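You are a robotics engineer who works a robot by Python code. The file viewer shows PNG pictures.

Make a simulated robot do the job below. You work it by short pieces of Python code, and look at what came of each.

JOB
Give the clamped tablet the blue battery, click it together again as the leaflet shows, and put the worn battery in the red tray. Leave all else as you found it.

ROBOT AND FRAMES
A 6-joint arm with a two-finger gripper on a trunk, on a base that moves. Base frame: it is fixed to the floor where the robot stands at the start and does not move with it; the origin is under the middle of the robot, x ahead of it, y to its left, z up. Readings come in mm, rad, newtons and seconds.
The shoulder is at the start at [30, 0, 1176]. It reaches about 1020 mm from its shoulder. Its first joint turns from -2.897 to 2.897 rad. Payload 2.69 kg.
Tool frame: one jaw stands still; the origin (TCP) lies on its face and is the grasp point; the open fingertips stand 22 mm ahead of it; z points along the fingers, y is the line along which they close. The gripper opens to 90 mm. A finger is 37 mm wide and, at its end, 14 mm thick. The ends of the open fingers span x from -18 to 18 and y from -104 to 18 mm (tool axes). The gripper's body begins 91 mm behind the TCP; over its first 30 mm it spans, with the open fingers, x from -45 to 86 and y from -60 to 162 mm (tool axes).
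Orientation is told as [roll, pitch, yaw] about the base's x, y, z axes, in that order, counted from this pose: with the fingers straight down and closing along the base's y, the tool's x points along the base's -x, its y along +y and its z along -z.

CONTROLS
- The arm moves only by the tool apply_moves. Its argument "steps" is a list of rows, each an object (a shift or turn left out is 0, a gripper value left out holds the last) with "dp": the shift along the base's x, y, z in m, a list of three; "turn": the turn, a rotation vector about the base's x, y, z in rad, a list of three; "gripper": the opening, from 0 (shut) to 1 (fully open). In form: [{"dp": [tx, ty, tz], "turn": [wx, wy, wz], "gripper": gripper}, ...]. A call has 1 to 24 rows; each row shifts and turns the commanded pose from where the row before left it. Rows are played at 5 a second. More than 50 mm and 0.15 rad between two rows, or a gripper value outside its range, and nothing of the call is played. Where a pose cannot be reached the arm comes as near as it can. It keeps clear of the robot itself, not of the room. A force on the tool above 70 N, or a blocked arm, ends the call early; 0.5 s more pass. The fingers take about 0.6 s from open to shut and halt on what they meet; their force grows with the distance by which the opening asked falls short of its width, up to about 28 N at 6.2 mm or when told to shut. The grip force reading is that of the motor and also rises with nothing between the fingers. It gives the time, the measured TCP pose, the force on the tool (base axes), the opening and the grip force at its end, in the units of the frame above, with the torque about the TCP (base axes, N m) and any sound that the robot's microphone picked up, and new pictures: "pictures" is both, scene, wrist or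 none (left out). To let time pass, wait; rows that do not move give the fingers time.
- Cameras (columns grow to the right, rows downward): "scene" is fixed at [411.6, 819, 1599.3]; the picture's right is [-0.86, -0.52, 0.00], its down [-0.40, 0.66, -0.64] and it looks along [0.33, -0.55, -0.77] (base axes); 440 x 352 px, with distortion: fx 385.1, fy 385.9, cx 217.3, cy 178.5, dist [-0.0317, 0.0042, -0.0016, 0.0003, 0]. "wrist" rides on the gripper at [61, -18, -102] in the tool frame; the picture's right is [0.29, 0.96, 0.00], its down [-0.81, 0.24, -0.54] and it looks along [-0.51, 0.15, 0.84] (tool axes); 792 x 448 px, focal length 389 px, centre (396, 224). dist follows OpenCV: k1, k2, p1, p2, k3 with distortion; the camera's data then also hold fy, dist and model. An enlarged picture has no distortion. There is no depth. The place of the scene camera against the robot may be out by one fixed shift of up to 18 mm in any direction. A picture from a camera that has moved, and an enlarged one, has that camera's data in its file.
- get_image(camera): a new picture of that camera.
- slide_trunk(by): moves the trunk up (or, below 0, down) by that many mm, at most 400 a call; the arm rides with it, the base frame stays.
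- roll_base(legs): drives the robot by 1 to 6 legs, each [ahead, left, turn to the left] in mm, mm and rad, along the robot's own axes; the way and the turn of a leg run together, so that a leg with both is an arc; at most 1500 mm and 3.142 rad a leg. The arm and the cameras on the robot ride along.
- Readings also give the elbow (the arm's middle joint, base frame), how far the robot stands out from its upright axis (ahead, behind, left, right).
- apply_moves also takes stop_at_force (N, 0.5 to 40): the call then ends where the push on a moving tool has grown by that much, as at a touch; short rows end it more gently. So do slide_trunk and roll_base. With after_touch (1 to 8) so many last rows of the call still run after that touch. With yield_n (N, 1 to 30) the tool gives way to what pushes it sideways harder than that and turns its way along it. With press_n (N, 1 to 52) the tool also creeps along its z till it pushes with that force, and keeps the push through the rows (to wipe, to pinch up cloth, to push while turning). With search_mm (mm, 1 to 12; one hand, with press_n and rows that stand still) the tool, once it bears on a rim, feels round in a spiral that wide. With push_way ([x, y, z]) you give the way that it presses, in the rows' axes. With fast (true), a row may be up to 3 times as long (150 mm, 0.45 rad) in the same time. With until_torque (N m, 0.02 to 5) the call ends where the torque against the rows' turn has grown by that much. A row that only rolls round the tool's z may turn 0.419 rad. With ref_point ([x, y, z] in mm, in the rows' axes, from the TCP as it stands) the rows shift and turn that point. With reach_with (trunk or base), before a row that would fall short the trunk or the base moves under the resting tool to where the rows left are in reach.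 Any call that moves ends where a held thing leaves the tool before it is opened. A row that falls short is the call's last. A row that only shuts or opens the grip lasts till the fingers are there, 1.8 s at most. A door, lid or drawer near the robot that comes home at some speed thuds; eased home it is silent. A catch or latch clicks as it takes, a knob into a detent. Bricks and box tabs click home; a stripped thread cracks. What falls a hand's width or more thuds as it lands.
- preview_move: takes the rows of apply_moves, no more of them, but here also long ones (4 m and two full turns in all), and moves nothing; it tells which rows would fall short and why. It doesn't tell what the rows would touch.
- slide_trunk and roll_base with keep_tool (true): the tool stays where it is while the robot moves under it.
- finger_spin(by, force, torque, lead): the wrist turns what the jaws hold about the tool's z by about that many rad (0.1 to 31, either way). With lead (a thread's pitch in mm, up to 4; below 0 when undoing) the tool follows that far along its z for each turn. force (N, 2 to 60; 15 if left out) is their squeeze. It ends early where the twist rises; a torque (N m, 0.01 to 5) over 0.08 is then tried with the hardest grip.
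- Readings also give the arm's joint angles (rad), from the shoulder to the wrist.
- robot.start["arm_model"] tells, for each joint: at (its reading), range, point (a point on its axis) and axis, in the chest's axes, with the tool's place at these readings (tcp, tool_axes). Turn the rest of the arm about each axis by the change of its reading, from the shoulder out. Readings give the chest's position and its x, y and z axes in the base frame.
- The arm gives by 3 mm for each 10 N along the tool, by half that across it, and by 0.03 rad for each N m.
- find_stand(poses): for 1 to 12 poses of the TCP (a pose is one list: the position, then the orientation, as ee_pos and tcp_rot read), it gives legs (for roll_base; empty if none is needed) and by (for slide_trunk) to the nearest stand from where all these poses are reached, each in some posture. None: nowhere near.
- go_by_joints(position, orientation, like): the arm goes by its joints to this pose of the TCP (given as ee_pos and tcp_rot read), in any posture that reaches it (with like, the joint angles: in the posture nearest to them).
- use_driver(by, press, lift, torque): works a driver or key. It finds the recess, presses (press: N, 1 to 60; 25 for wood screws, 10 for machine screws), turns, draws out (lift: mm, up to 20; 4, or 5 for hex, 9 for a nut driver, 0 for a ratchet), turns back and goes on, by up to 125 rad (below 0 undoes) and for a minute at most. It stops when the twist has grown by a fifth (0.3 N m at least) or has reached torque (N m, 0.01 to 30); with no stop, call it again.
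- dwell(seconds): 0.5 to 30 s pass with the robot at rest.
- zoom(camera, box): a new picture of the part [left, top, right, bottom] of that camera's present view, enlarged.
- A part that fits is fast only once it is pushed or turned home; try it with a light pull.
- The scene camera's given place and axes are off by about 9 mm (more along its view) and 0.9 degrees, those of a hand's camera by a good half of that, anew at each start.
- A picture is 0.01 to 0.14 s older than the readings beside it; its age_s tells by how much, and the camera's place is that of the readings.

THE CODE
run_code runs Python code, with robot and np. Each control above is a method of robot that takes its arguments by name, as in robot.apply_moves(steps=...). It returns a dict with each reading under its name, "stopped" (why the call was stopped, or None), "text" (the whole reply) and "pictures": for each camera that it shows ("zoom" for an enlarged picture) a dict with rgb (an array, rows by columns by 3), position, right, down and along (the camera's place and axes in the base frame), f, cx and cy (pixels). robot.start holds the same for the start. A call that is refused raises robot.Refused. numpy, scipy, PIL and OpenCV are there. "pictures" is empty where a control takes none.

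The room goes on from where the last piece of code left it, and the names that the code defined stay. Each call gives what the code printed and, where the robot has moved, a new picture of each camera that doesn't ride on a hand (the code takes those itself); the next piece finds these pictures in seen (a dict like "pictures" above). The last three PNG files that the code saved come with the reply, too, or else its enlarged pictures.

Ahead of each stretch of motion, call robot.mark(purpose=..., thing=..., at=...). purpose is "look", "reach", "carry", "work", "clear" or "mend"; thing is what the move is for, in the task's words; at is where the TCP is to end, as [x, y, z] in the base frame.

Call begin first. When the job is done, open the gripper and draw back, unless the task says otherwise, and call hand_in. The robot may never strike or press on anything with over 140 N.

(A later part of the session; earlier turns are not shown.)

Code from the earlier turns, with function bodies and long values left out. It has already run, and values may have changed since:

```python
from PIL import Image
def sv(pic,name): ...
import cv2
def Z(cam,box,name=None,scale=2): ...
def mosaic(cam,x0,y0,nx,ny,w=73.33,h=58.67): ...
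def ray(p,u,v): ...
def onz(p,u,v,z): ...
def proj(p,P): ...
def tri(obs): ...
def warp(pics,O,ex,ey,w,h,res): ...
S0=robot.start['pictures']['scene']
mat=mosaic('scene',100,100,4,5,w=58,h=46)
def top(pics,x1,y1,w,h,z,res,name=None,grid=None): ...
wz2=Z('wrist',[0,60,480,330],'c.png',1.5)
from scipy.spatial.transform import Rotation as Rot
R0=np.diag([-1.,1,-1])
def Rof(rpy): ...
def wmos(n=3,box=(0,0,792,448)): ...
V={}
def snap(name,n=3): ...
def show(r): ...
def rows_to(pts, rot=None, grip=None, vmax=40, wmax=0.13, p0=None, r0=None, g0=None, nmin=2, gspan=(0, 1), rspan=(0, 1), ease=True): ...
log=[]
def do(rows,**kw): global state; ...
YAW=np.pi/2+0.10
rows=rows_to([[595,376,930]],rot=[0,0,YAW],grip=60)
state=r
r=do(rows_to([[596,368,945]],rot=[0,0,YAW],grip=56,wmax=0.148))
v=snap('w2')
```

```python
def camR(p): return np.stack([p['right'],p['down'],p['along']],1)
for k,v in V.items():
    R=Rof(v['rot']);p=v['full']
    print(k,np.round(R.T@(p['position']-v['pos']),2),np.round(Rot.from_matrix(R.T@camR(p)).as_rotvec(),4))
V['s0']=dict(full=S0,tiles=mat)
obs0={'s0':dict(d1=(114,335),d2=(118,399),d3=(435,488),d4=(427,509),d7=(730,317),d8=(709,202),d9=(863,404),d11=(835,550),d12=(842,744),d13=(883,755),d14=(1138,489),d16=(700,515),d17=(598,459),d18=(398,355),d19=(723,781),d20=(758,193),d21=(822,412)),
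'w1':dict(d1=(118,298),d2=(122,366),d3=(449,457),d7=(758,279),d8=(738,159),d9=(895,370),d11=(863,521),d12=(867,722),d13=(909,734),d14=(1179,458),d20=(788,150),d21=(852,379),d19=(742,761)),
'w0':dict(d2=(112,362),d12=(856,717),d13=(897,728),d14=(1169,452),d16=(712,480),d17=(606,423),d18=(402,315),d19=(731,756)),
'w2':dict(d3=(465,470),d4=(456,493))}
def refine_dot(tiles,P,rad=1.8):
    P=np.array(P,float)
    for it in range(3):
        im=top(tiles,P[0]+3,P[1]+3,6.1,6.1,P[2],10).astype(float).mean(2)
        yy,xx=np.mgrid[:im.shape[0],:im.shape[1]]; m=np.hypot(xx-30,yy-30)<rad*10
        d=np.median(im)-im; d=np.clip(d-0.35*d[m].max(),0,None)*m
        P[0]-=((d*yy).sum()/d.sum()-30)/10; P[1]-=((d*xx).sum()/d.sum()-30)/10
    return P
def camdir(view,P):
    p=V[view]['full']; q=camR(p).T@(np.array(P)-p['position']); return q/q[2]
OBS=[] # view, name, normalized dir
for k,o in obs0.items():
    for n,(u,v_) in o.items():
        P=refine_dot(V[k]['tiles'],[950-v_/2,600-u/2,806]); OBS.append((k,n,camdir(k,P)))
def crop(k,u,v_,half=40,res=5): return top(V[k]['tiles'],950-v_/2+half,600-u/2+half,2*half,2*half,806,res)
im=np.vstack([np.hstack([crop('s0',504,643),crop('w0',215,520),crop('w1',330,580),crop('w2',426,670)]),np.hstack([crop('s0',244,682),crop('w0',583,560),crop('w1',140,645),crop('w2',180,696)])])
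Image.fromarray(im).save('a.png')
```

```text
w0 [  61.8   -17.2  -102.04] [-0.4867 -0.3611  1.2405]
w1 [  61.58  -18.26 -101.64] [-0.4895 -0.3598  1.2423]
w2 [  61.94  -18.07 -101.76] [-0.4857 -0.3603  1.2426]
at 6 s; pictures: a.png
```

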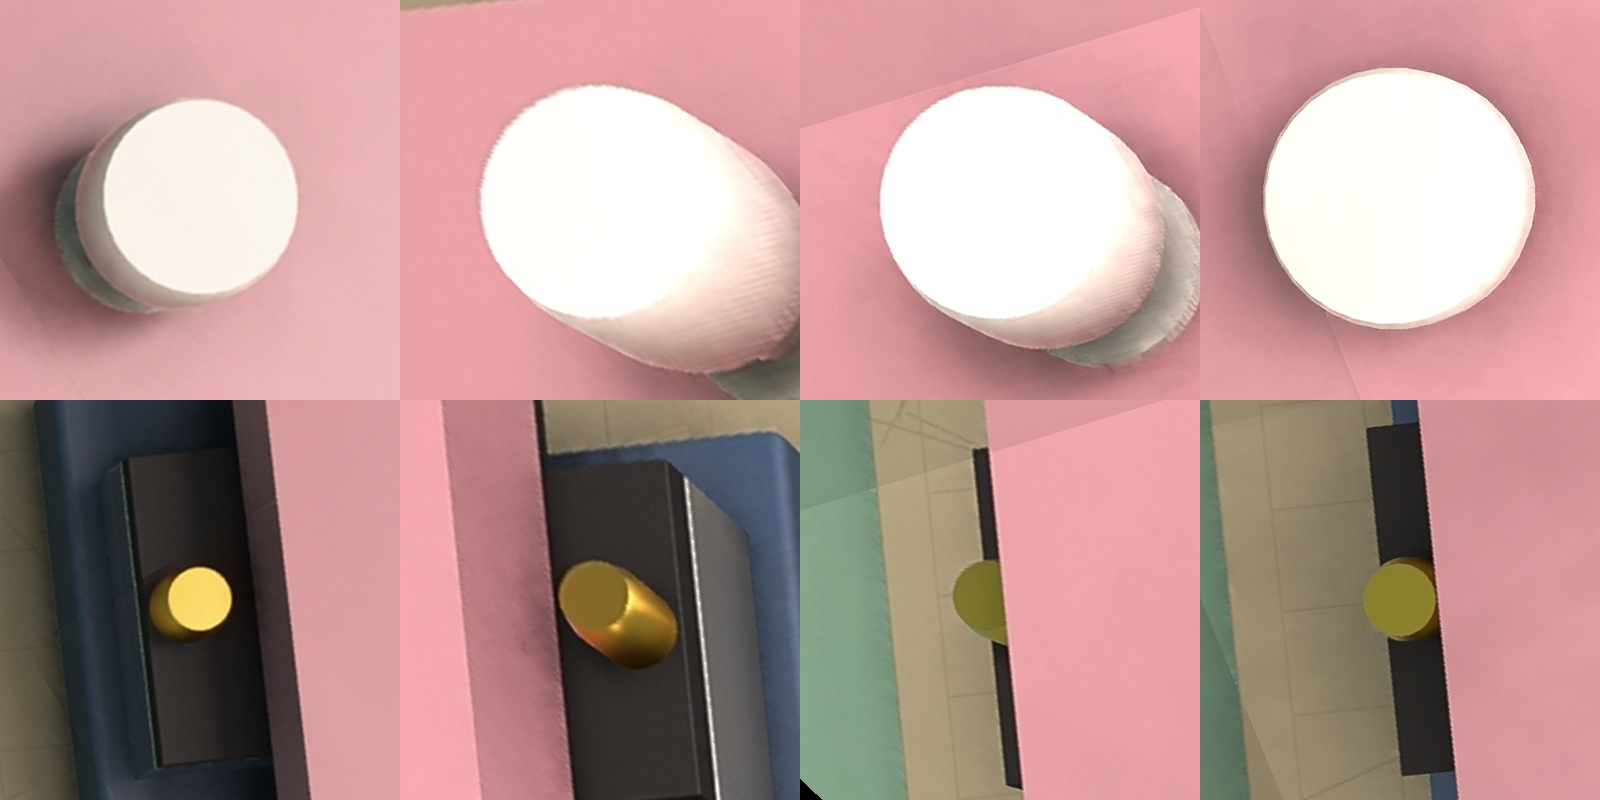

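```python
def addc(k,n,u,v_,cu,cv):
    P=[950-v_/2+40-cv/5,600-u/2+40-cu/5,806]; OBS.append((k,n,camdir(k,P)))
addc('s0','knob',504,643,201,196);addc('w0','knob',215,520,196,202);addc('w1','knob',330,580,196,202);addc('w2','knob',426,670,194,198)
addc('s0','gL',244,682,199.5,199);addc('w1','gL',140,645,187,196);addc('w2','gL',180,696,199,200.5)
addc('w0','gR',583,560,194,196);addc('s0','gR',698,634,200,200);addc('w1','gR',643,590,200,200)
addc('s0','c1',244,682,124,61);addc('w2','c1',180,696,167,28);addc('w1','c1',140,645,173,50)
addc('s0','c2',244,682,157,367);addc('w2','c2',180,696,202,375)
from scipy.optimize import least_squares
CAL={}
def BA(sp=0.3,sr=0.001,verbose=True):
    names=sorted({n for _,n,_ in OBS}); views=sorted({k for k,_,_ in OBS if k[0]=='w'})
    X0=[]
    for n in names:
        k,_,d=[o for o in OBS if o[1]==n][0]; p=V[k]['full']; dd=camR(p)@d; z=806 if n[0]=='d' else 835
        X0.append(CAL.get('pts',{}).get(n,p['position']+dd*(z-p['position'][2])/dd[2]))
    ni=np.array([names.index(o[1]) for o in OBS]); isd=np.array([n[0]=='d' for n in names]); D=np.array([o[2] for o in OBS])
    allv=sorted({k for k,_,_ in OBS}); vi=np.array([allv.index(o[0]) for o in OBS])
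    nv=len(views)
    def poses(x):
        out={}
        for k in allv:
            p=V[k]['full'];R=camR(p)
            e=x[0:6]+x[13+6*views.index(k):19+6*views.index(k)] if k[0]=='w' else x[6:12]
            out[k]=(p['position']+R@e[:3],R@Rot.from_rotvec(e[3:]/1000).as_matrix())
        return out
    def res(x,raw=False):
        X=x[13+6*nv:].reshape(-1,3); ps=poses(x)
        C=np.array([ps[k][0] for k in allv])[vi];Rr=np.array([ps[k][1] for k in allv])[vi]
        q=np.einsum('nji,nj->ni',Rr,X[ni]-C); e=(q[:,:2]/q[:,2:]-D[:,:2])*q[:,2:]
        if raw: return e
        return np.r_[e.ravel()/0.15,(X[isd,2]-x[12])/0.03,x[0:3]/4,x[3:6]/8,x[6:9]/14,x[9:12]/15,(x[13:13+6*nv].reshape(-1,6)/np.r_[[sp]*3,[sr*1000]*3]).ravel()]
    x0=np.r_[np.zeros(12),806,np.zeros(6*nv),np.ravel(X0)]
    s=least_squares(res,x0); s=least_squares(res,s.x,loss='soft_l1',f_scale=2)
    x=s.x; sd=np.sqrt(np.diag(np.linalg.pinv(s.jac.T@s.jac)))
    CAL.update(w=x[:6],s=x[6:12],zm=x[12],per={k:x[13+6*i:19+6*i] for i,k in enumerate(views)},pts=dict(zip(names,x[13+6*nv:].reshape(-1,3))))
    if verbose:
        np.set_printoptions(precision=2,suppress=True,linewidth=150)
        print('wrist',x[:6],sd[:6]);print('scene',x[6:12],sd[6:12]);print('zmat',x[12],sd[12])
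        for k in views: print(k,CAL['per'][k])
        e=res(x,True); print('rms',np.sqrt((e**2).mean()),[(o[0],o[1],np.round(ee,2)) for o,ee in zip(OBS,e) if np.linalg.norm(ee)>0.4])
        print({n:CAL['pts'][n] for n in names if n[0]!='d'})
def fix(p,k):
    e=CAL['w']+CAL['per'].get(k,0) if k[0]=='w' else CAL['s']
    R=camR(p);R2=R@Rot.from_rotvec(e[3:]/1000).as_matrix(); q=dict(p)
    q.update(position=p['position']+R@e[:3],right=R2[:,0],down=R2[:,1],along=R2[:,2]); return q
def T(k): return [fix(p,k) for p in V[k]['tiles']]
BA()
```

```text
wrist [-3.73 -2.55 -1.05 -3.01 -1.81  2.2 ] [0.61 2.2  3.35 1.09 1.43 2.09]
scene [ 6.86 -7.22 -1.09 14.57 -4.9  10.45] [1.67 2.81 3.65 1.07 1.84 1.83]
zmat 814.2892855531077 4.0275528653858945
w0 [ 0.03 -0.05  0.21 -0.19 -0.    0.6 ]
w1 [-0.03  0.15 -0.51 -0.49 -0.34 -0.67]
w2 [-0.02 -0.12  0.19  0.64  0.31  0.09]
rms 0.059985318837171474 []
{'c1': array([638.75, 487.65, 838.75]), 'c2': array([578.75, 481.9 , 838.58]), 'gL': array([609.56, 476.31, 845.59]), 'gR': array([632.16, 255.71, 845.52]), 'knob': array([620.87, 365.85, 871.98])}
at 6 s; pictures: none, as the robot has not moved
```

```python
sz=Z('scene',[205,172,275,228]); wz=Z('wrist',[100,80,500,420])
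def overlay(p,k,pts,name,scale=2.5,lines=None):
    q=fix(p,k); im=cv2.resize(np.asarray(p['rgb']).astype('uint8'),None,fx=scale,fy=scale,interpolation=cv2.INTER_CUBIC)
    for P in pts:
        u,v_=(proj(q,P)+0.5)*scale-0.5; cv2.circle(im,(int(round(u)),int(round(v_))),3,(255,255,0),-1)
    for L in (lines or []):
        uv=(proj(q,np.array(L))+0.5)*scale-0.5; cv2.polylines(im,[np.round(uv*16).astype(np.int32)],False,(0,255,0),1,cv2.LINE_AA,4)
    if name: Image.fromarray(im).save(name)
    return im
def tool(P,st=None):
    st=st or state; return np.array(st['ee_pos'])+np.array(P,float)@Rof(st['tcp_rot']).T
pts=tool([[18,0,22],[-18,0,22],[0,0,0],[18,-54.3,22],[-18,-54.3,22],[0,-54.3,0]])
overlay(sz,'s',pts,'a.png',3);overlay(wz,'w2',pts,'b.png',2);
```

```text
at 6 s; pictures: a.png, b.png
```

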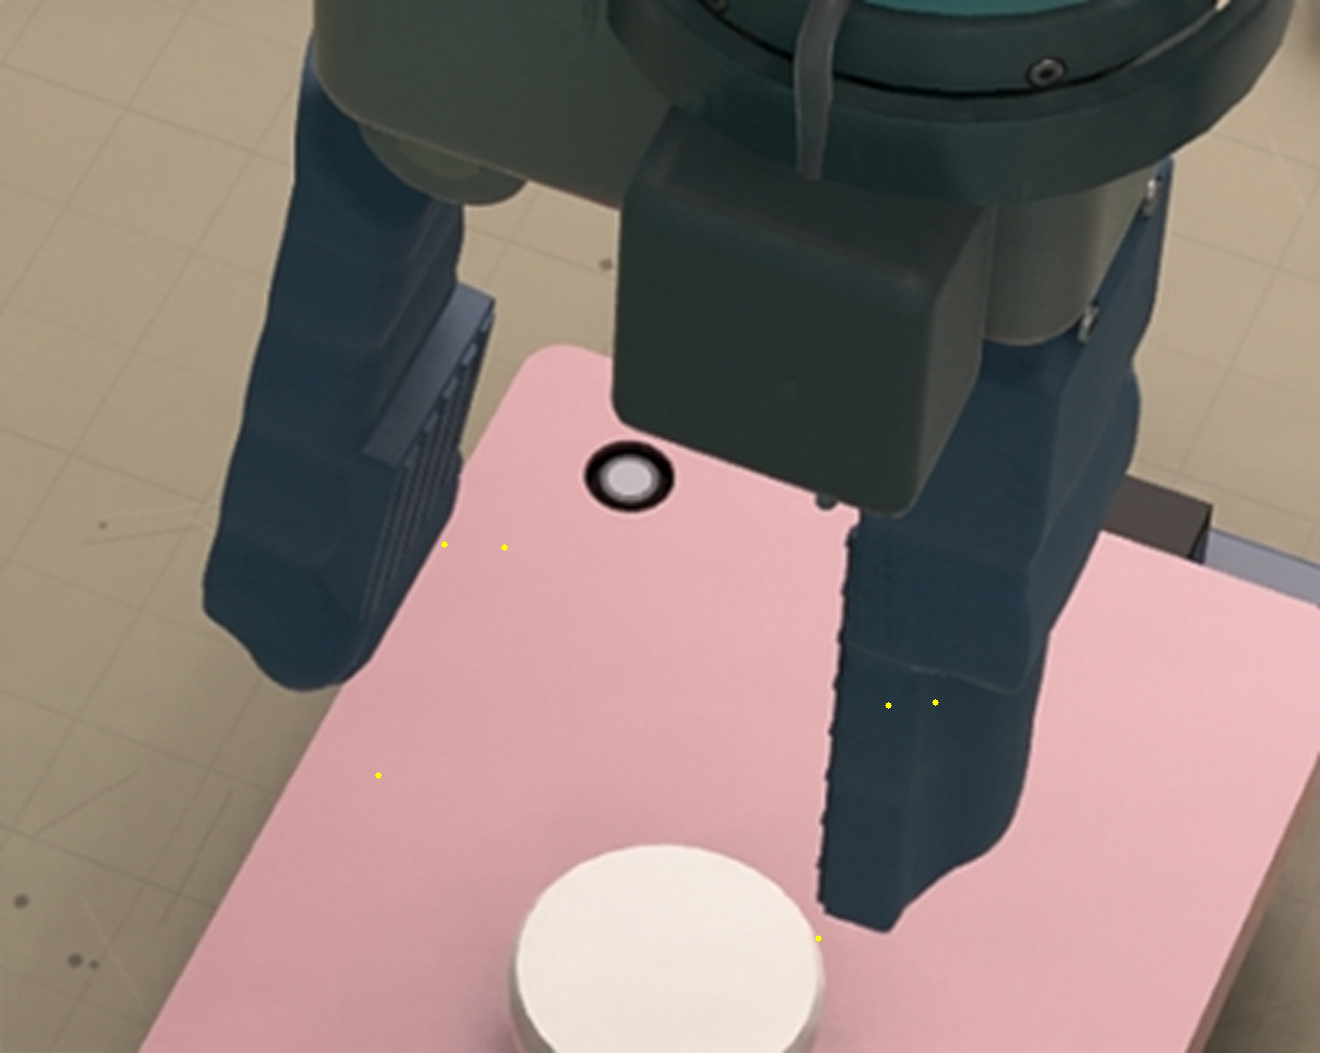

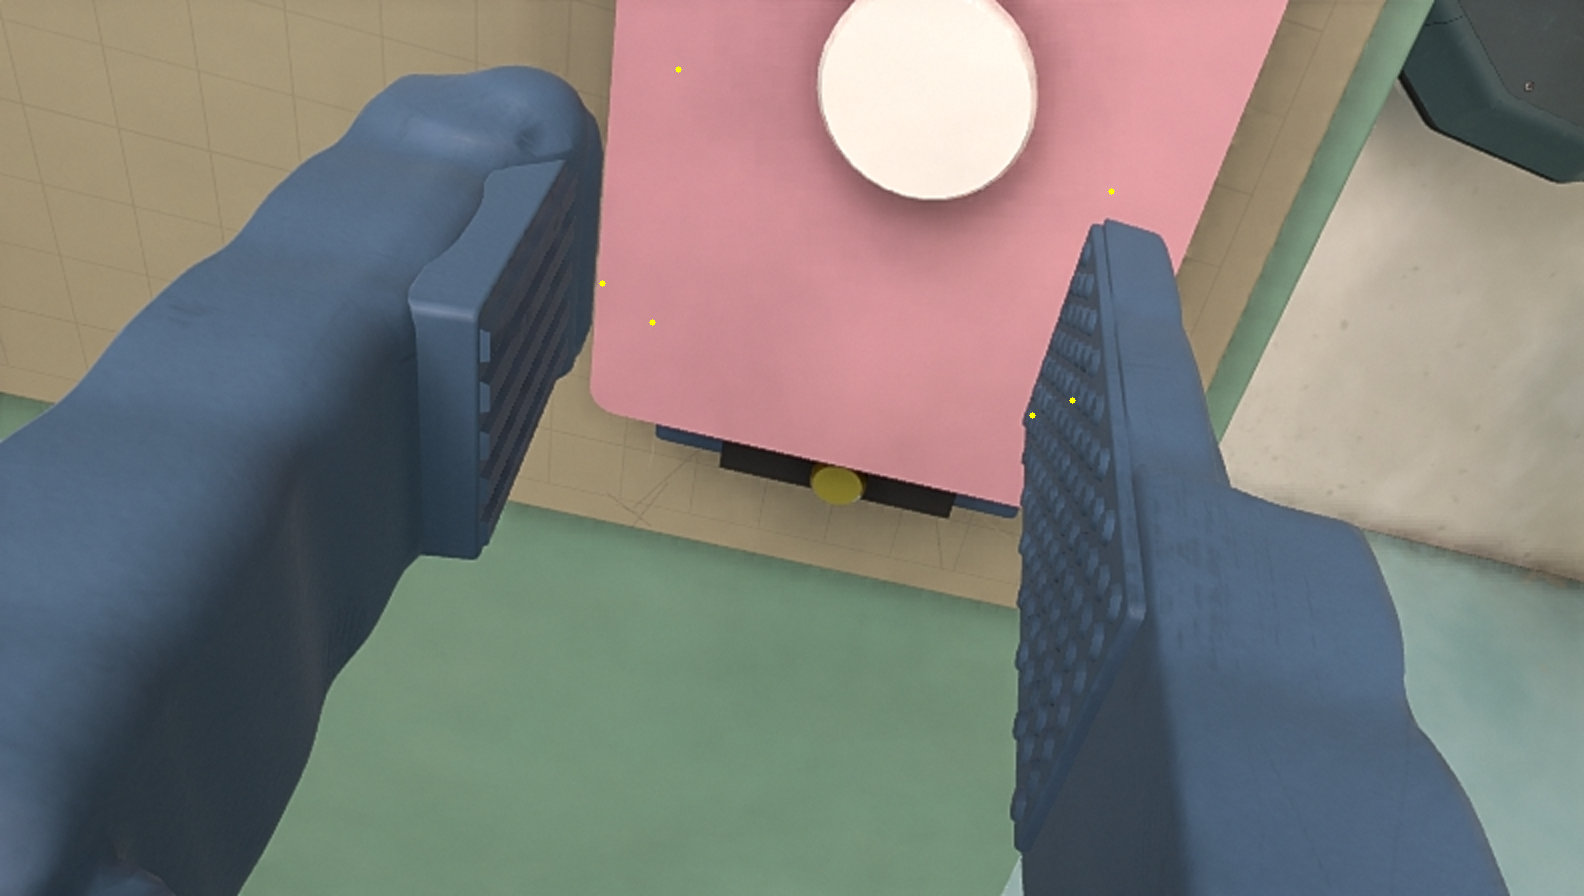

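```python
def px(p,k,u,v_,scale): return (fix(p,k),(u+0.5)/scale-0.5,(v_+0.5)/scale-0.5)
def intool(X,st=None):
    st=st or state; return (np.array(X)-np.array(st['ee_pos']))@Rof(st['tcp_rot'])
for n,a,b in [('fix far',(824,910),(1025,420)),('pad up near',(495,300),(476,315)),('pad up far',(393,465),(480,557)),('pad lo near',(462,450),(565,160)),('pad lo far',(357,620),(557,378)),('padback far',(366,452),(420,553))]:
    X,e=tri([px(sz,'s',*a,3),px(wz,'w2',*b,2)]); print(n,intool(X),e)
def ontool(pp,axis,val,st=None):
    st=st or state; o,d=ray(*pp); o=intool(o,st); d=d@Rof(st['tcp_rot']); return o+d*(val-o[axis])/d[axis]
print('fix near',[ontool(px(wz,'w2',1096,225,2),2,z) for z in (17,19,22)])
for xx in (14,18):
  print('nose',[ontool(px(wz,'w2',u,v_,2),0,xx) for u,v_ in [(405,75),(520,66),(570,85),(600,140)]])
print('nose s',[ontool(px(sz,'s',u,v_,3),0,-17) for u,v_ in [(205,605),(260,665),(300,690),(345,680),(375,650)]])
print('fix s',[ontool(px(sz,'s',u,v_,3),0,-18) for u,v_ in [(820,905),(888,932),(848,540)]])
```

```text
fix far [-16.67  -0.68  18.53] [0.62, 0.62]
pad up near [ 12.85 -54.2  -29.66] [0.12, 0.12]
pad up far [-13.57 -54.32 -29.95] [0.44, 0.44]
pad lo near [ 13.38 -58.36   0.03] [0.44, 0.44]
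pad lo far [-14.12 -58.61  -0.21] [0.15, 0.15]
padback far [-13.48 -58.32 -30.79] [0.35, 0.35]
fix near [array([15.08, -1.22, 17.  ]), array([14.26, -0.86, 19.  ]), array([13.03, -0.32, 22.  ])]
nose [array([ 14.  , -78.61,   8.49]), array([ 14.  , -71.33,  19.4 ]), array([ 14.  , -65.11,  17.9 ]), array([ 14.  , -57.3 ,   5.48])]
nose [array([ 18.  , -74.07,  -0.37]), array([ 18.  , -67.38,   9.65]), array([ 18.  , -61.66,   8.28]), array([ 18.  , -54.48,  -3.14])]
nose s [array([-17. , -76.4,   3.2]), array([-17.  , -69.58,  10.82]), array([-17.  , -64.57,  12.8 ]), array([-17.  , -58.93,   7.68]), array([-17.  , -55.23,  -0.1 ])]
fix s [array([-18.  ,  -0.12,  15.59]), array([-18.  ,   8.06,  15.93]), array([-18.  ,  -0.57, -51.33])]
at 6 s; pictures: none, as the robot has not moved
```

```python
for n,(u,v_),xx in [('lo near',(137,147),13.4),('up near',(118,325),13.2),('up far',(165,572),-13.5),('lo far',(188,375),-13.8)]:
    print(n,ontool(px(wz2,'w0',u,v_,1.5),0,xx,robot.start))
# knob and cover profile: side projections on the vertical plane through the knob
K=CAL['pts']['knob']
ims=[]
for k in ['w0','w1','s0']:
    c=fix(V[k]['full'],k)['position']; d=K-c; d[2]=0; d/=np.linalg.norm(d); e=np.cross(d,[0,0,1])
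    ims.append(warp(T(k),K-e*30+[0,0,30],e,[0,0,-1],60,80,8))
    print(k,np.degrees(np.arctan2(c[2]-K[2],np.linalg.norm((K-c)[:2]))))
Image.fromarray(np.hstack(ims)).save('a.png')
ims=[top(T(k),710,490,250,180,850,3,None,20) for k in ['s0','w0','w1','w2']]
Image.fromarray(np.vstack([np.hstack(ims[:2]),np.hstack(ims[2:])])).save('b.png')
```

```text
lo near [ 13.4  -89.53 -11.63]
up near [ 13.2  -72.97 -38.16]
up far [-13.5  -74.15 -37.12]
lo far [-13.8  -89.7   -9.87]
w0 24.817253841164735
w1 40.70604267516261
s0 56.03603267279569
at 6 s; pictures: a.png, b.png
```

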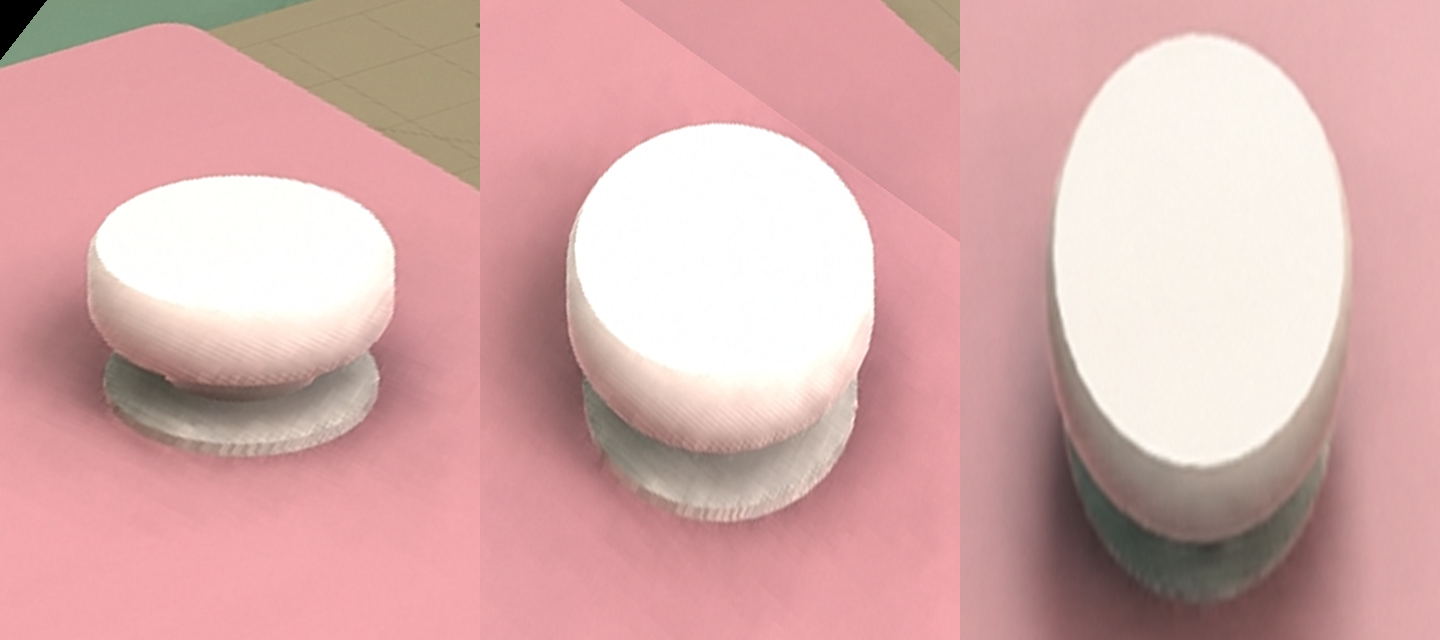

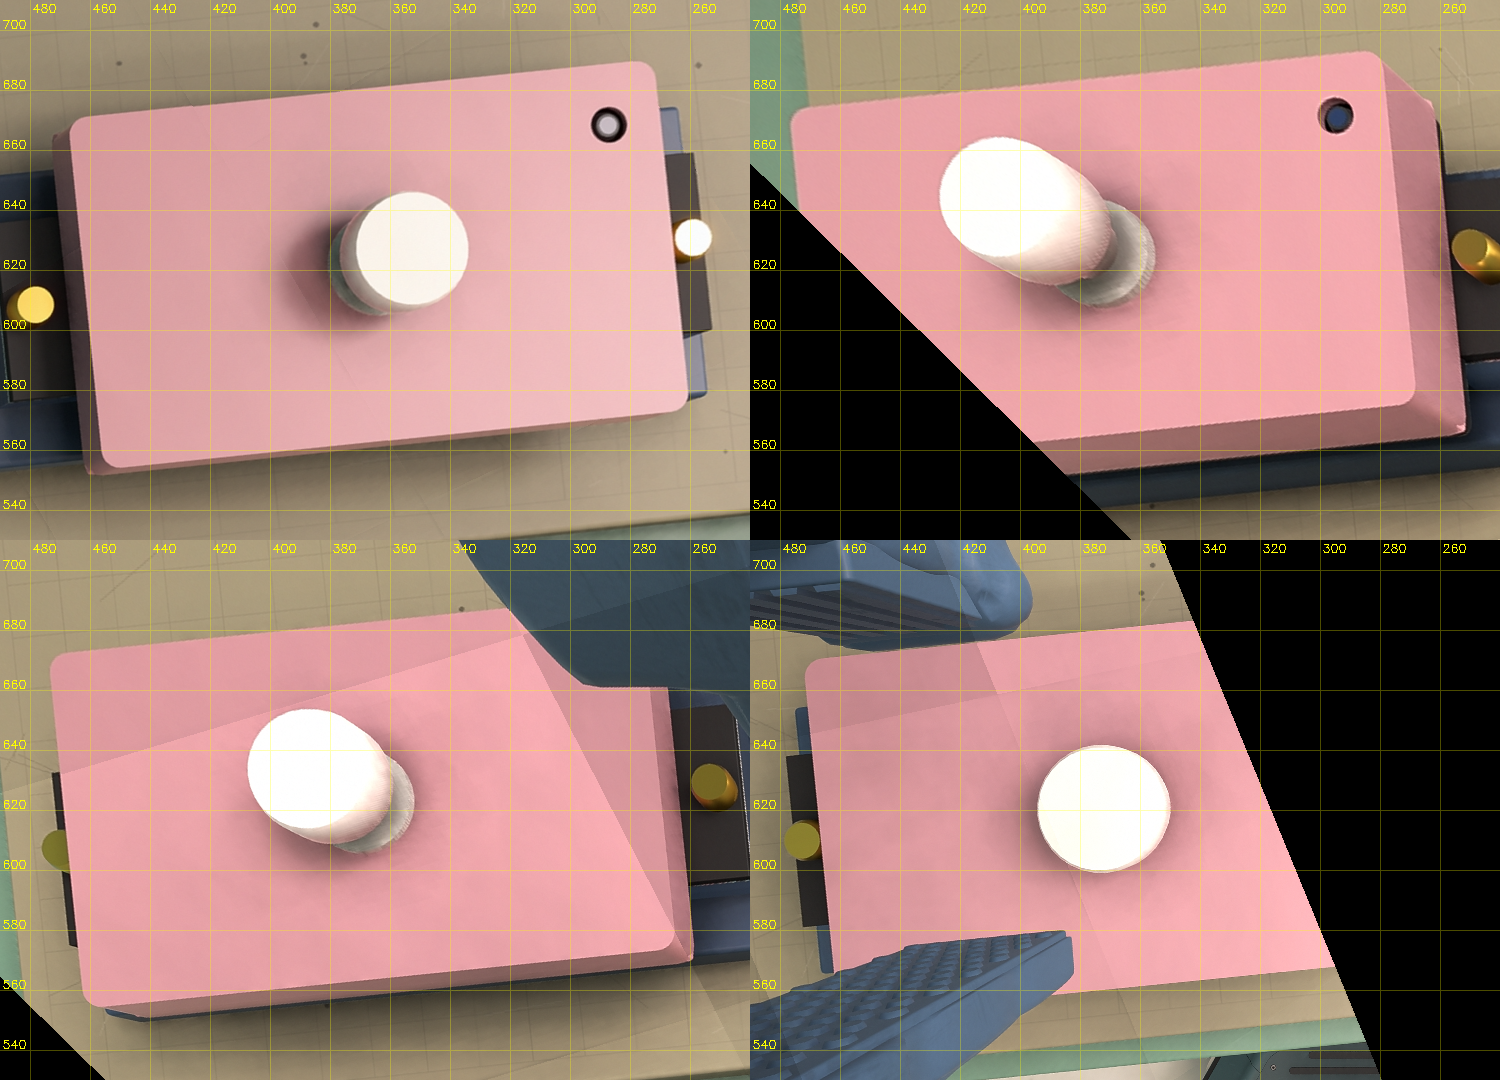

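```python
def enh(p,scale,lo=None,hi=None):
    im=np.asarray(p['rgb'] if isinstance(p,dict) else p).astype(float)
    im=np.clip((im-lo)/(hi-lo),0,1)**0.8*255
    return cv2.resize(im.astype('uint8'),None,fx=scale,fy=scale,interpolation=cv2.INTER_CUBIC)
z1=Z('scene',[208,184,243,212]);z2=Z('scene',[238,197,273,225]);z3=Z('wrist',[110,95,290,215])
Image.fromarray(np.hstack([enh(z1,2,15,90),enh(z2,2,15,90)])).save('a.png')
Image.fromarray(enh(z3,2,30,170)).save('b.png')
t=V['w1']['tiles'];Image.fromarray(enh(np.vstack([t[0]['rgb'],t[3]['rgb'],t[6]['rgb']])[200:,:300],1,30,170)).save('c.png')
```

```text
at 6 s; pictures: a.png, b.png, c.png
```

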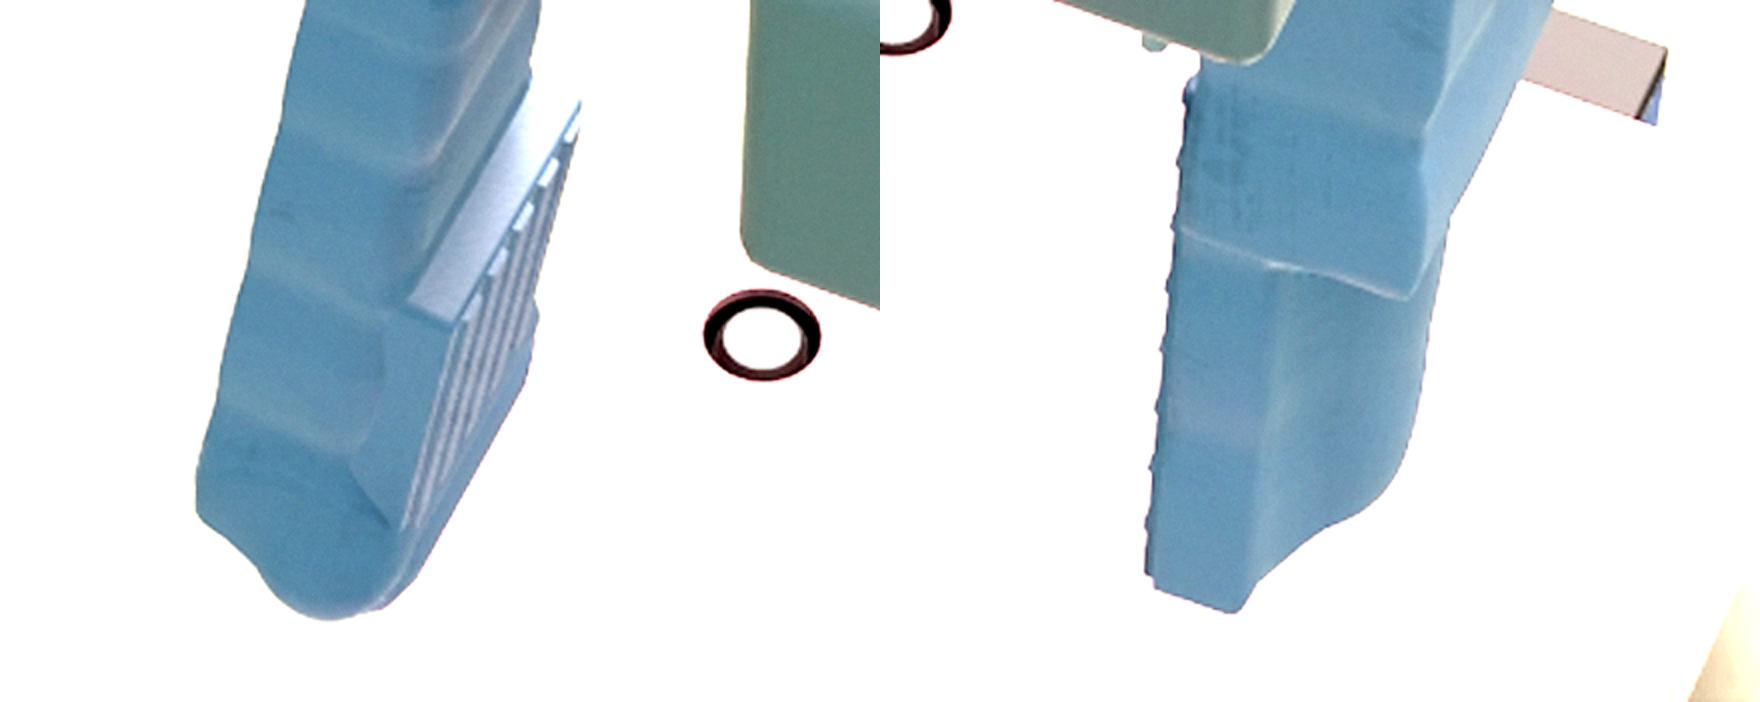

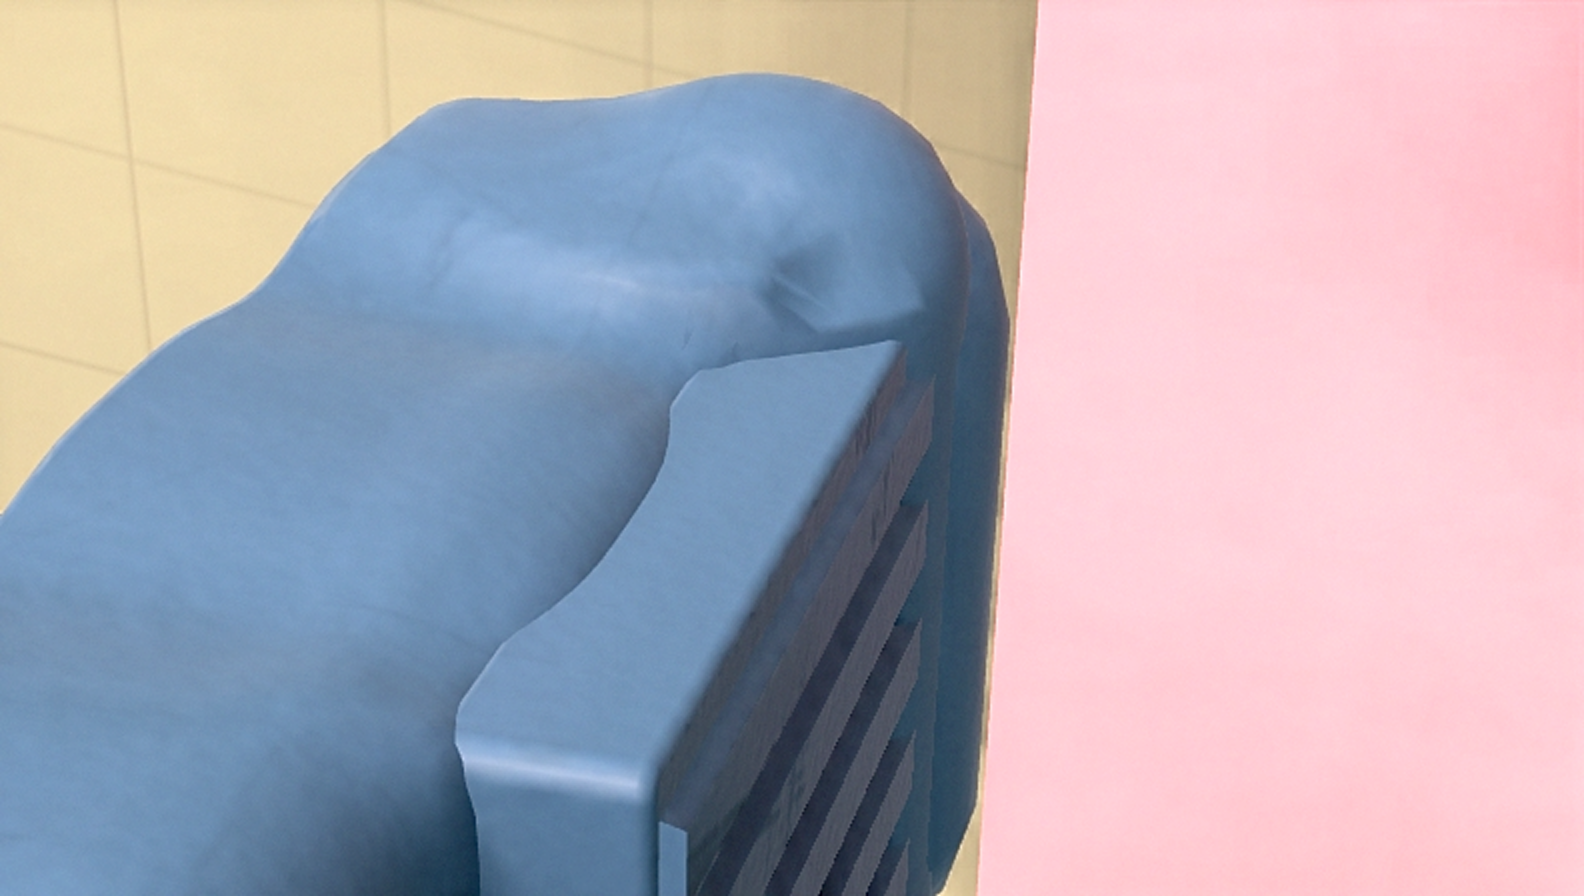

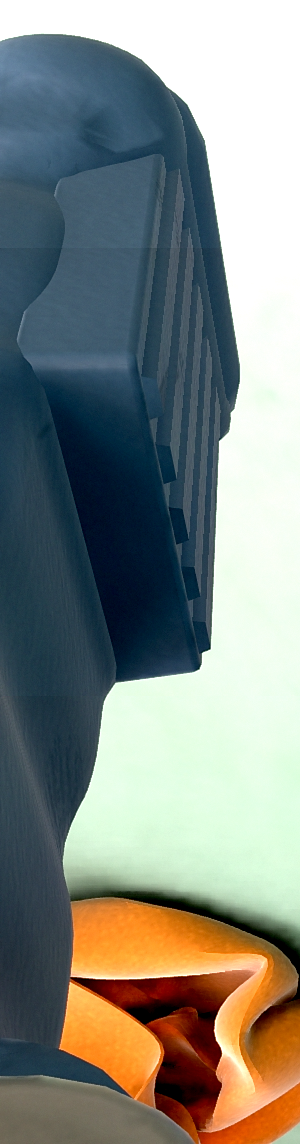

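```python
for a,b in [((528,378),(1008,320)),((414,578),(975,805)),((385,607),(942,888)),((538,318),(985,225)),((395,530),(935,880))]:
    X,e=tri([px(z1,'s',*a,2),px(z3,'w2',*b,2)]); print(intool(X),e)
print([ontool(px(z2,'s',u-880,v_,2),0,-16) for u,v_ in [(1147,572),(1156,588),(1238,612)]])
print([ontool(px(z2,'s',u-880,v_,2),2,18.5) for u,v_ in [(1147,572),(1156,588),(1238,612),(1260,578),(1330,525),(1385,492),(1410,440)]])
print(intool(fix(wz,'w2')['position']))
```

```text
[ 11.15 -57.9    8.65] [0.05, 0.05]
[-12.1  -58.18   9.38] [0.12, 0.12]
[-16.35 -59.04   8.71] [0.05, 0.05]
[ 15.77 -58.65   6.32] [0.45, 0.45]
[-12.42 -58.8    3.42] [1.21, 1.21]
[array([-16.  ,  -0.75,  17.47]), array([-16.  ,   0.16,  19.29]), array([-16.  ,   7.55,  18.37])]
[array([-15.32,  -0.97,  18.5 ]), array([-16.52,   0.33,  18.5 ]), array([-15.91,   7.52,  18.5 ]), array([-11.92,   7.93,  18.5 ]), array([-4.4 , 11.34, 18.5 ]), array([ 0.71, 14.35, 18.5 ]), array([ 6.65, 14.35, 18.5 ])]
[  63.45  -22.44 -101.06]
at 6 s; pictures: none, as the robot has not moved
```

```python
YAW=np.pi/2+0.102
ty=np.array([-np.sin(YAW),np.cos(YAW),0]); tx=np.array([-np.cos(YAW),-np.sin(YAW),0]); ez=np.array([0,0,1.])
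K=CAL['pts']['knob'].copy()
G=K+ty*21.5; G[2]=876.5
robot.mark(purpose='reach',thing='tablet cover',at=list(G))
r=do(rows_to([G+ty*2.5+ez*22,G],rot=[0,0,YAW],grip=48,vmax=14),stop_at_force=6)
v=snap('w3'); sv(v['full'],'a.png')
Z('scene',[210,195,275,250],'b.png',2.5);
```

```text
{'stopped': None, 'time_s': 9.7, 'ee_pos': [598.4, 363.7, 876.0], 'tcp_rot': [0.005, 0.0, 1.671], 'wrist_force': [-0.1, -0.1, 0.1], 'moment': [0.0, -0.01, 0.01], 'width': 48.8, 'grasp_force': 0.0}
  > joints allow a turn about the tool's z of: [4.363, -1.571]
at 10 s; pictures: scene, a.png, b.png
```

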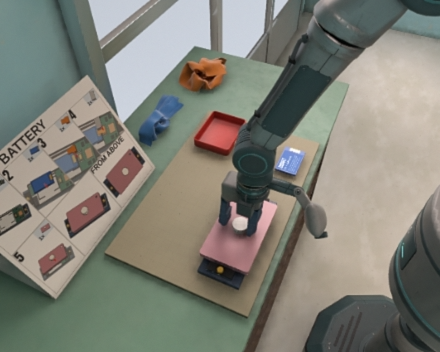

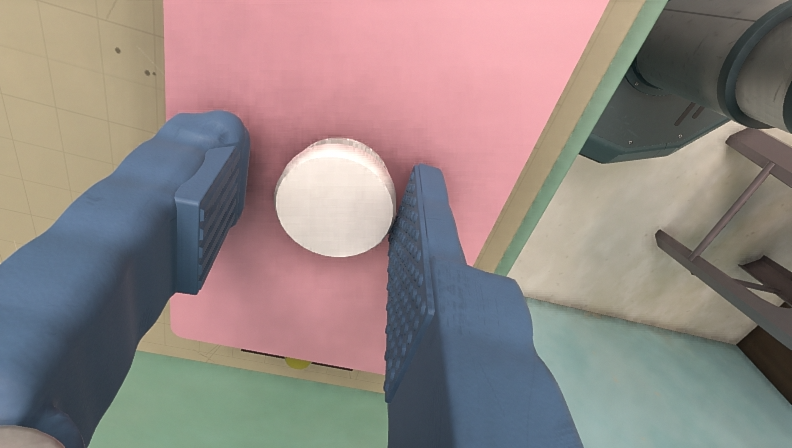

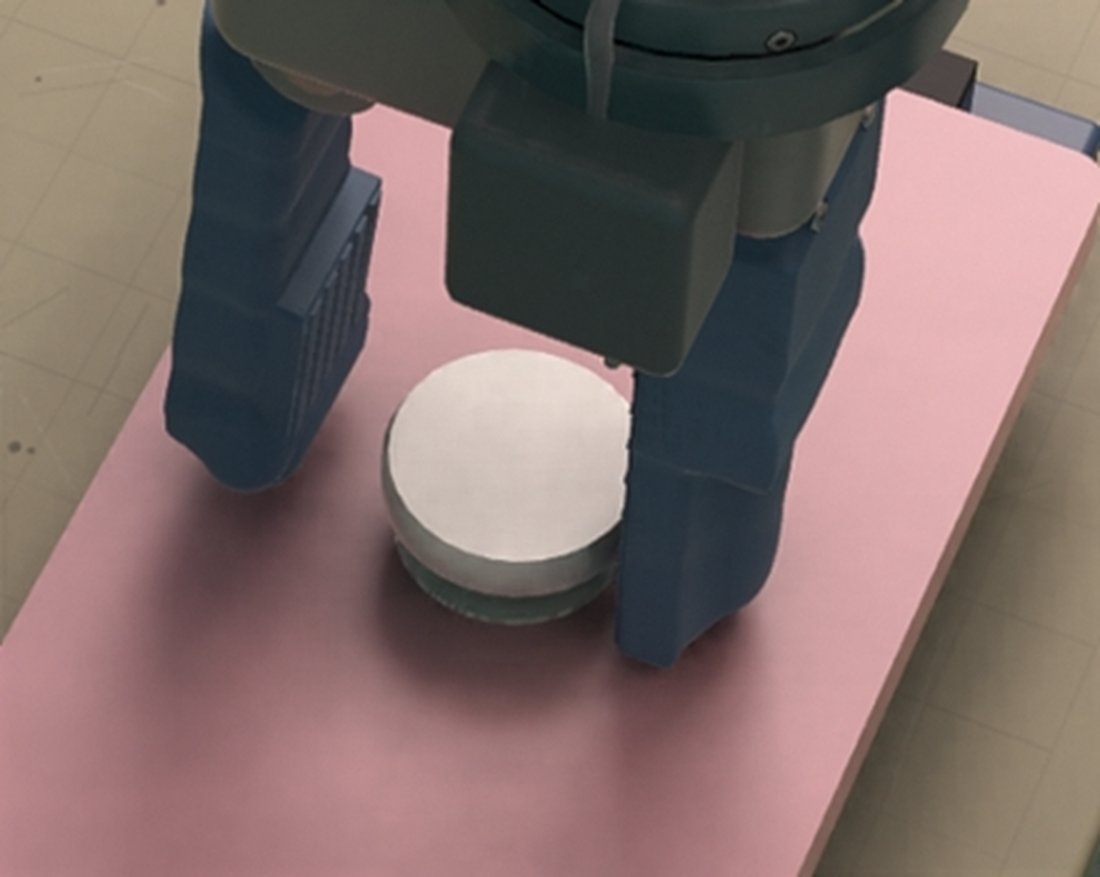

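```python
def camdir_fixed(k,P):
    p=fix(V[k]['full'],k); q=camR(p).T@(np.array(P)-p['position']); return q/q[2]
def adddots(k,names):
    for n in names:
        P=refine_dot(T(k),CAL['pts'][n],1.5); print(n,P-CAL['pts'][n]); OBS.append((k,n,camdir_fixed(k,P)))
def circ(k,C,r,w=1.2,sign=-1):
    C=np.array(C,float);res=15;h=r+4
    im=cv2.GaussianBlur(top(T(k),C[0]+h,C[1]+h,2*h,2*h,C[2],res).astype(np.float32).mean(2),(0,0),1.5)
    a=np.linspace(0,2*np.pi,90,endpoint=False);rr=np.linspace(r-w,r+w,61)
    pr=cv2.remap(im,((h-rr[None]*np.sin(a)[:,None])*res).astype('f4'),((h-rr[None]*np.cos(a)[:,None])*res).astype('f4'),cv2.INTER_LINEAR)
    g=np.gradient(pr,axis=1)*sign; re=rr[g.argmax(1)]
    s=least_squares(lambda x:x[0]*np.cos(a)+x[1]*np.sin(a)+x[2]-re,[0,0,r],loss='cauchy',f_scale=0.1).x
    return C+[s[0],s[1],0],s[2]
adddots('w3',['d3','d4']); print(circ('w3',K,18.2),K)
top(T('w3'),K[0]+30,K[1]+30,60,60,K[2],12,'a.png',10)
print(intool(K))
r=do([{'dp':list((-ez*1.0-ty*0.25)/1000)}]*5,stop_at_force=1.5)
```

```text
d3 [0.93 0.92 0.  ]
d4 [0.95 0.91 0.  ]
(array([621.35, 365.89, 871.98]), np.float64(18.953087106138067)) [620.87 365.85 871.98]
[  0.1  -22.59   3.91]
{'stopped': "stopped in row 5: the force on the tool changed by as much as was asked; the commanded pose now lies on the row's line, as far along as the tool got", 'time_s': 11.2, 'ee_pos': [598.6, 362.8, 873.2], 'tcp_rot': [0.005, 0.0, 1.671], 'wrist_force': [0.3, -0.4, 1.0], 'moment': [-0.03, 0.04, -0.03], 'width': 48.8, 'grasp_force': 0.0}
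  > joints allow a turn about the tool's z of: [4.363, -1.571]
  > stopped in row 5: the force on the tool changed by as much as was asked; the commanded pose now lies on the row's line, as far along as the tool got
at 11 s; pictures: scene, a.png
```

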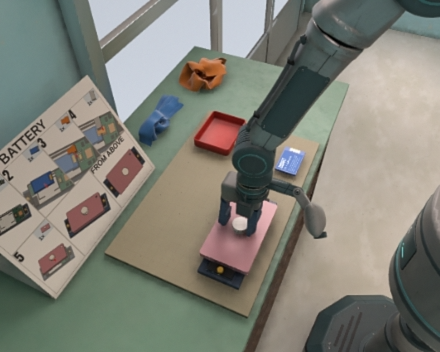

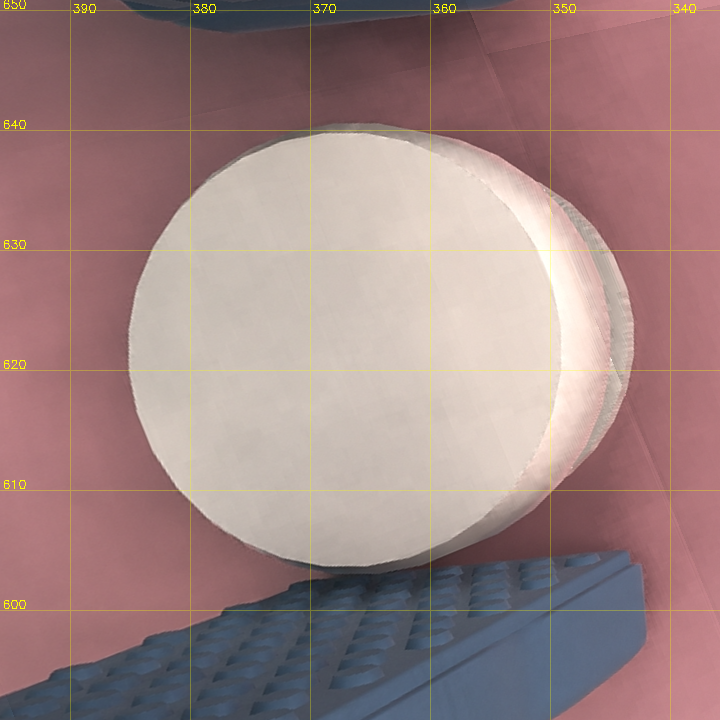

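```python
OBS.append(('w3','knob',camdir_fixed('w3',[621.7,367.15,K[2]])))
v=snap('w4')
def mount():
    a=[];b=[]
    for k,v in V.items():
        if k[0]!='w':continue
        R=Rof(v['rot']);p=v['full']; a.append(R.T@(p['position']-v['pos'])); b.append(Rot.from_matrix(R.T@camR(p)).as_rotvec())
    return np.array(a),np.array(b)
a,b=mount();print(a,b*1000)
adddots('w4',['d3','d4'])
BA(0.5,0.0015)
def vpose(k):
    a,b=mount();t=a.mean(0);M=Rot.from_rotvec(b.mean(0)).as_matrix()
    e=CAL['w'];t=t+M@e[:3];M=M@Rot.from_rotvec(e[3:]/1000).as_matrix()
    p=fix(V[k]['full'],k);R=camR(p)@M.T
    return dict(ee_pos=p['position']-R@t,tcp_rot=Rot.from_matrix(R@R0).as_euler('xyz'))
for k in ['w2','w3','w4']: print(k,vpose(k)['ee_pos'],vpose(k)['tcp_rot']*1000,V[k]['pos'],V[k]['rot']*1000,intool(CAL['pts']['knob'],vpose(k)))
```

```text
[[  61.8   -17.2  -102.04]
 [  61.58  -18.26 -101.64]
 [  61.94  -18.07 -101.76]
 [  62.01  -18.49 -100.99]
 [  60.19  -19.37 -101.9 ]] [[-486.7  -361.12 1240.51]
 [-489.49 -359.76 1242.26]
 [-485.73 -360.32 1242.57]
 [-485.15 -361.06 1243.86]
 [-486.69 -361.48 1243.37]]
d3 [-2.71 -0.26  0.  ]
d4 [ 0.04 -0.7   0.  ]
wrist [-3.23 -2.35 -0.97 -2.53 -1.76  1.53] [0.77 2.24 3.35 1.3  1.96 2.8 ]
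scene [ 7.17 -6.47 -0.23 14.96 -5.06 10.07] [2.03 2.85 3.99 1.11 2.29 2.45]
zmat 814.4381426924435 4.051755441707538
w0 [ 0.04 -0.04  0.33 -0.48  0.2   0.91]
w1 [-0.03  0.11 -0.58 -0.39 -0.32 -0.43]
w2 [-0.31  0.05  0.45  0.52  0.34  0.34]
w3 [ 0.67 -0.42  0.2   0.24  0.68 -0.37]
w4 [-0.33  0.24 -0.48  0.02 -0.99 -0.35]
rms 0.21961807832569033 [('w4', 'd3', array([-2.01, -0.51])), ('w4', 'd4', array([0.6 , 0.76]))]
{'c1': array([638.31, 487.77, 838.89]), 'c2': array([578.42, 482.  , 838.69]), 'gL': array([609.17, 476.44, 845.74]), 'gR': array([631.87, 256.1 , 845.64]), 'knob': array([620.55, 366.17, 872.08])}
w2 [594.45 368.38 947.05] [   1.76   -0.48 1670.9 ] [594.4 368.6 947.4] [   2.   -2. 1671.] [  4.85 -25.88  74.92]
w3 [598.26 362.63 874.84] [   4.27    1.19 1670.23] [598.4 363.7 876. ] [   5.    0. 1671.] [ -1.31 -22.54   2.67]
w4 [600.07 364.39 873.98] [   3.8    -0.65 1669.75] [598.6 362.8 873.2] [   5.    0. 1671.] [  0.25 -20.56   1.82]
at 11 s; pictures: 113_zoom.png, 114_zoom.png, 115_zoom.png
```

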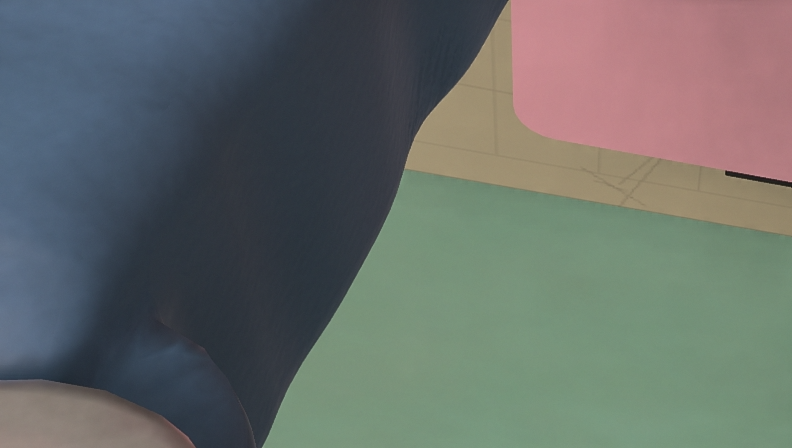

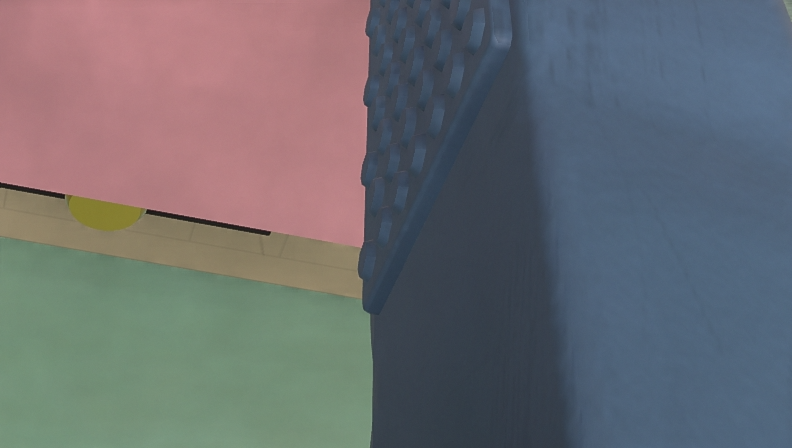

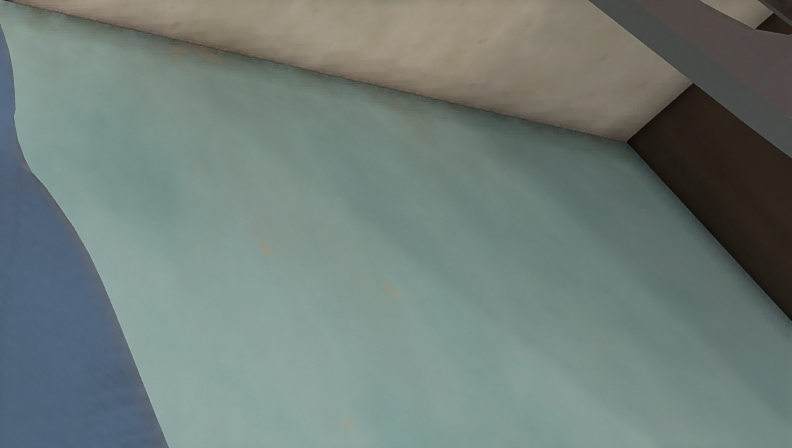

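```python
OBS[:]=[o for o in OBS if o[0]!='w4']; CAL['per'].pop('w4')
for k in ['w1','w2','w3','w4']:
    print(k,V[k]['full']['position'],[tuple(map(float,t['position'])) for t in V[k]['tiles']])
Image.fromarray(np.hstack([top(T(k),720,410,80,130,K[2],8,None,10) for k in ['w3','w4']])).save('a.png')
```

```text
w1 [ 485.   140.4 1102.4] [(485.0, 140.4, 1102.4), (485.0, 140.4, 1102.4), (485.0, 140.4, 1102.4), (485.0, 140.4, 1102.4), (485.0, 140.4, 1102.4), (485.0, 140.4, 1102.4), (485.0, 140.4, 1102.4), (485.0, 140.4, 1102.4), (485.0, 140.4, 1102.4)]
w2 [ 618.8  308.6 1049. ] [(618.8, 308.6, 1049.0), (618.8, 308.6, 1049.0), (618.8, 308.6, 1049.0), (618.8, 308.6, 1049.0), (618.8, 308.6, 1049.0), (618.8, 308.6, 1049.0), (618.8, 308.6, 1049.0), (618.8, 308.6, 1049.0), (618.8, 308.6, 1049.0)]
w3 [623.5 303.9 976.9] [(623.5, 303.9, 976.9), (623.5, 303.9, 976.9), (623.5, 303.9, 976.9), (623.5, 303.9, 976.9), (623.5, 303.9, 976.9), (623.5, 303.9, 976.9), (623.5, 303.9, 976.9), (623.5, 303.9, 976.9), (623.5, 303.9, 976.9)]
w4 [624.4 304.9 975. ] [(624.4, 304.9, 975.0), (624.4, 304.9, 975.0), (624.4, 304.9, 975.0), (624.4, 304.9, 975.0), (624.4, 304.9, 975.0), (624.4, 304.9, 975.0), (624.4, 304.9, 975.0), (624.4, 304.9, 975.0), (624.4, 304.9, 975.0)]
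at 11 s; pictures: a.png
```

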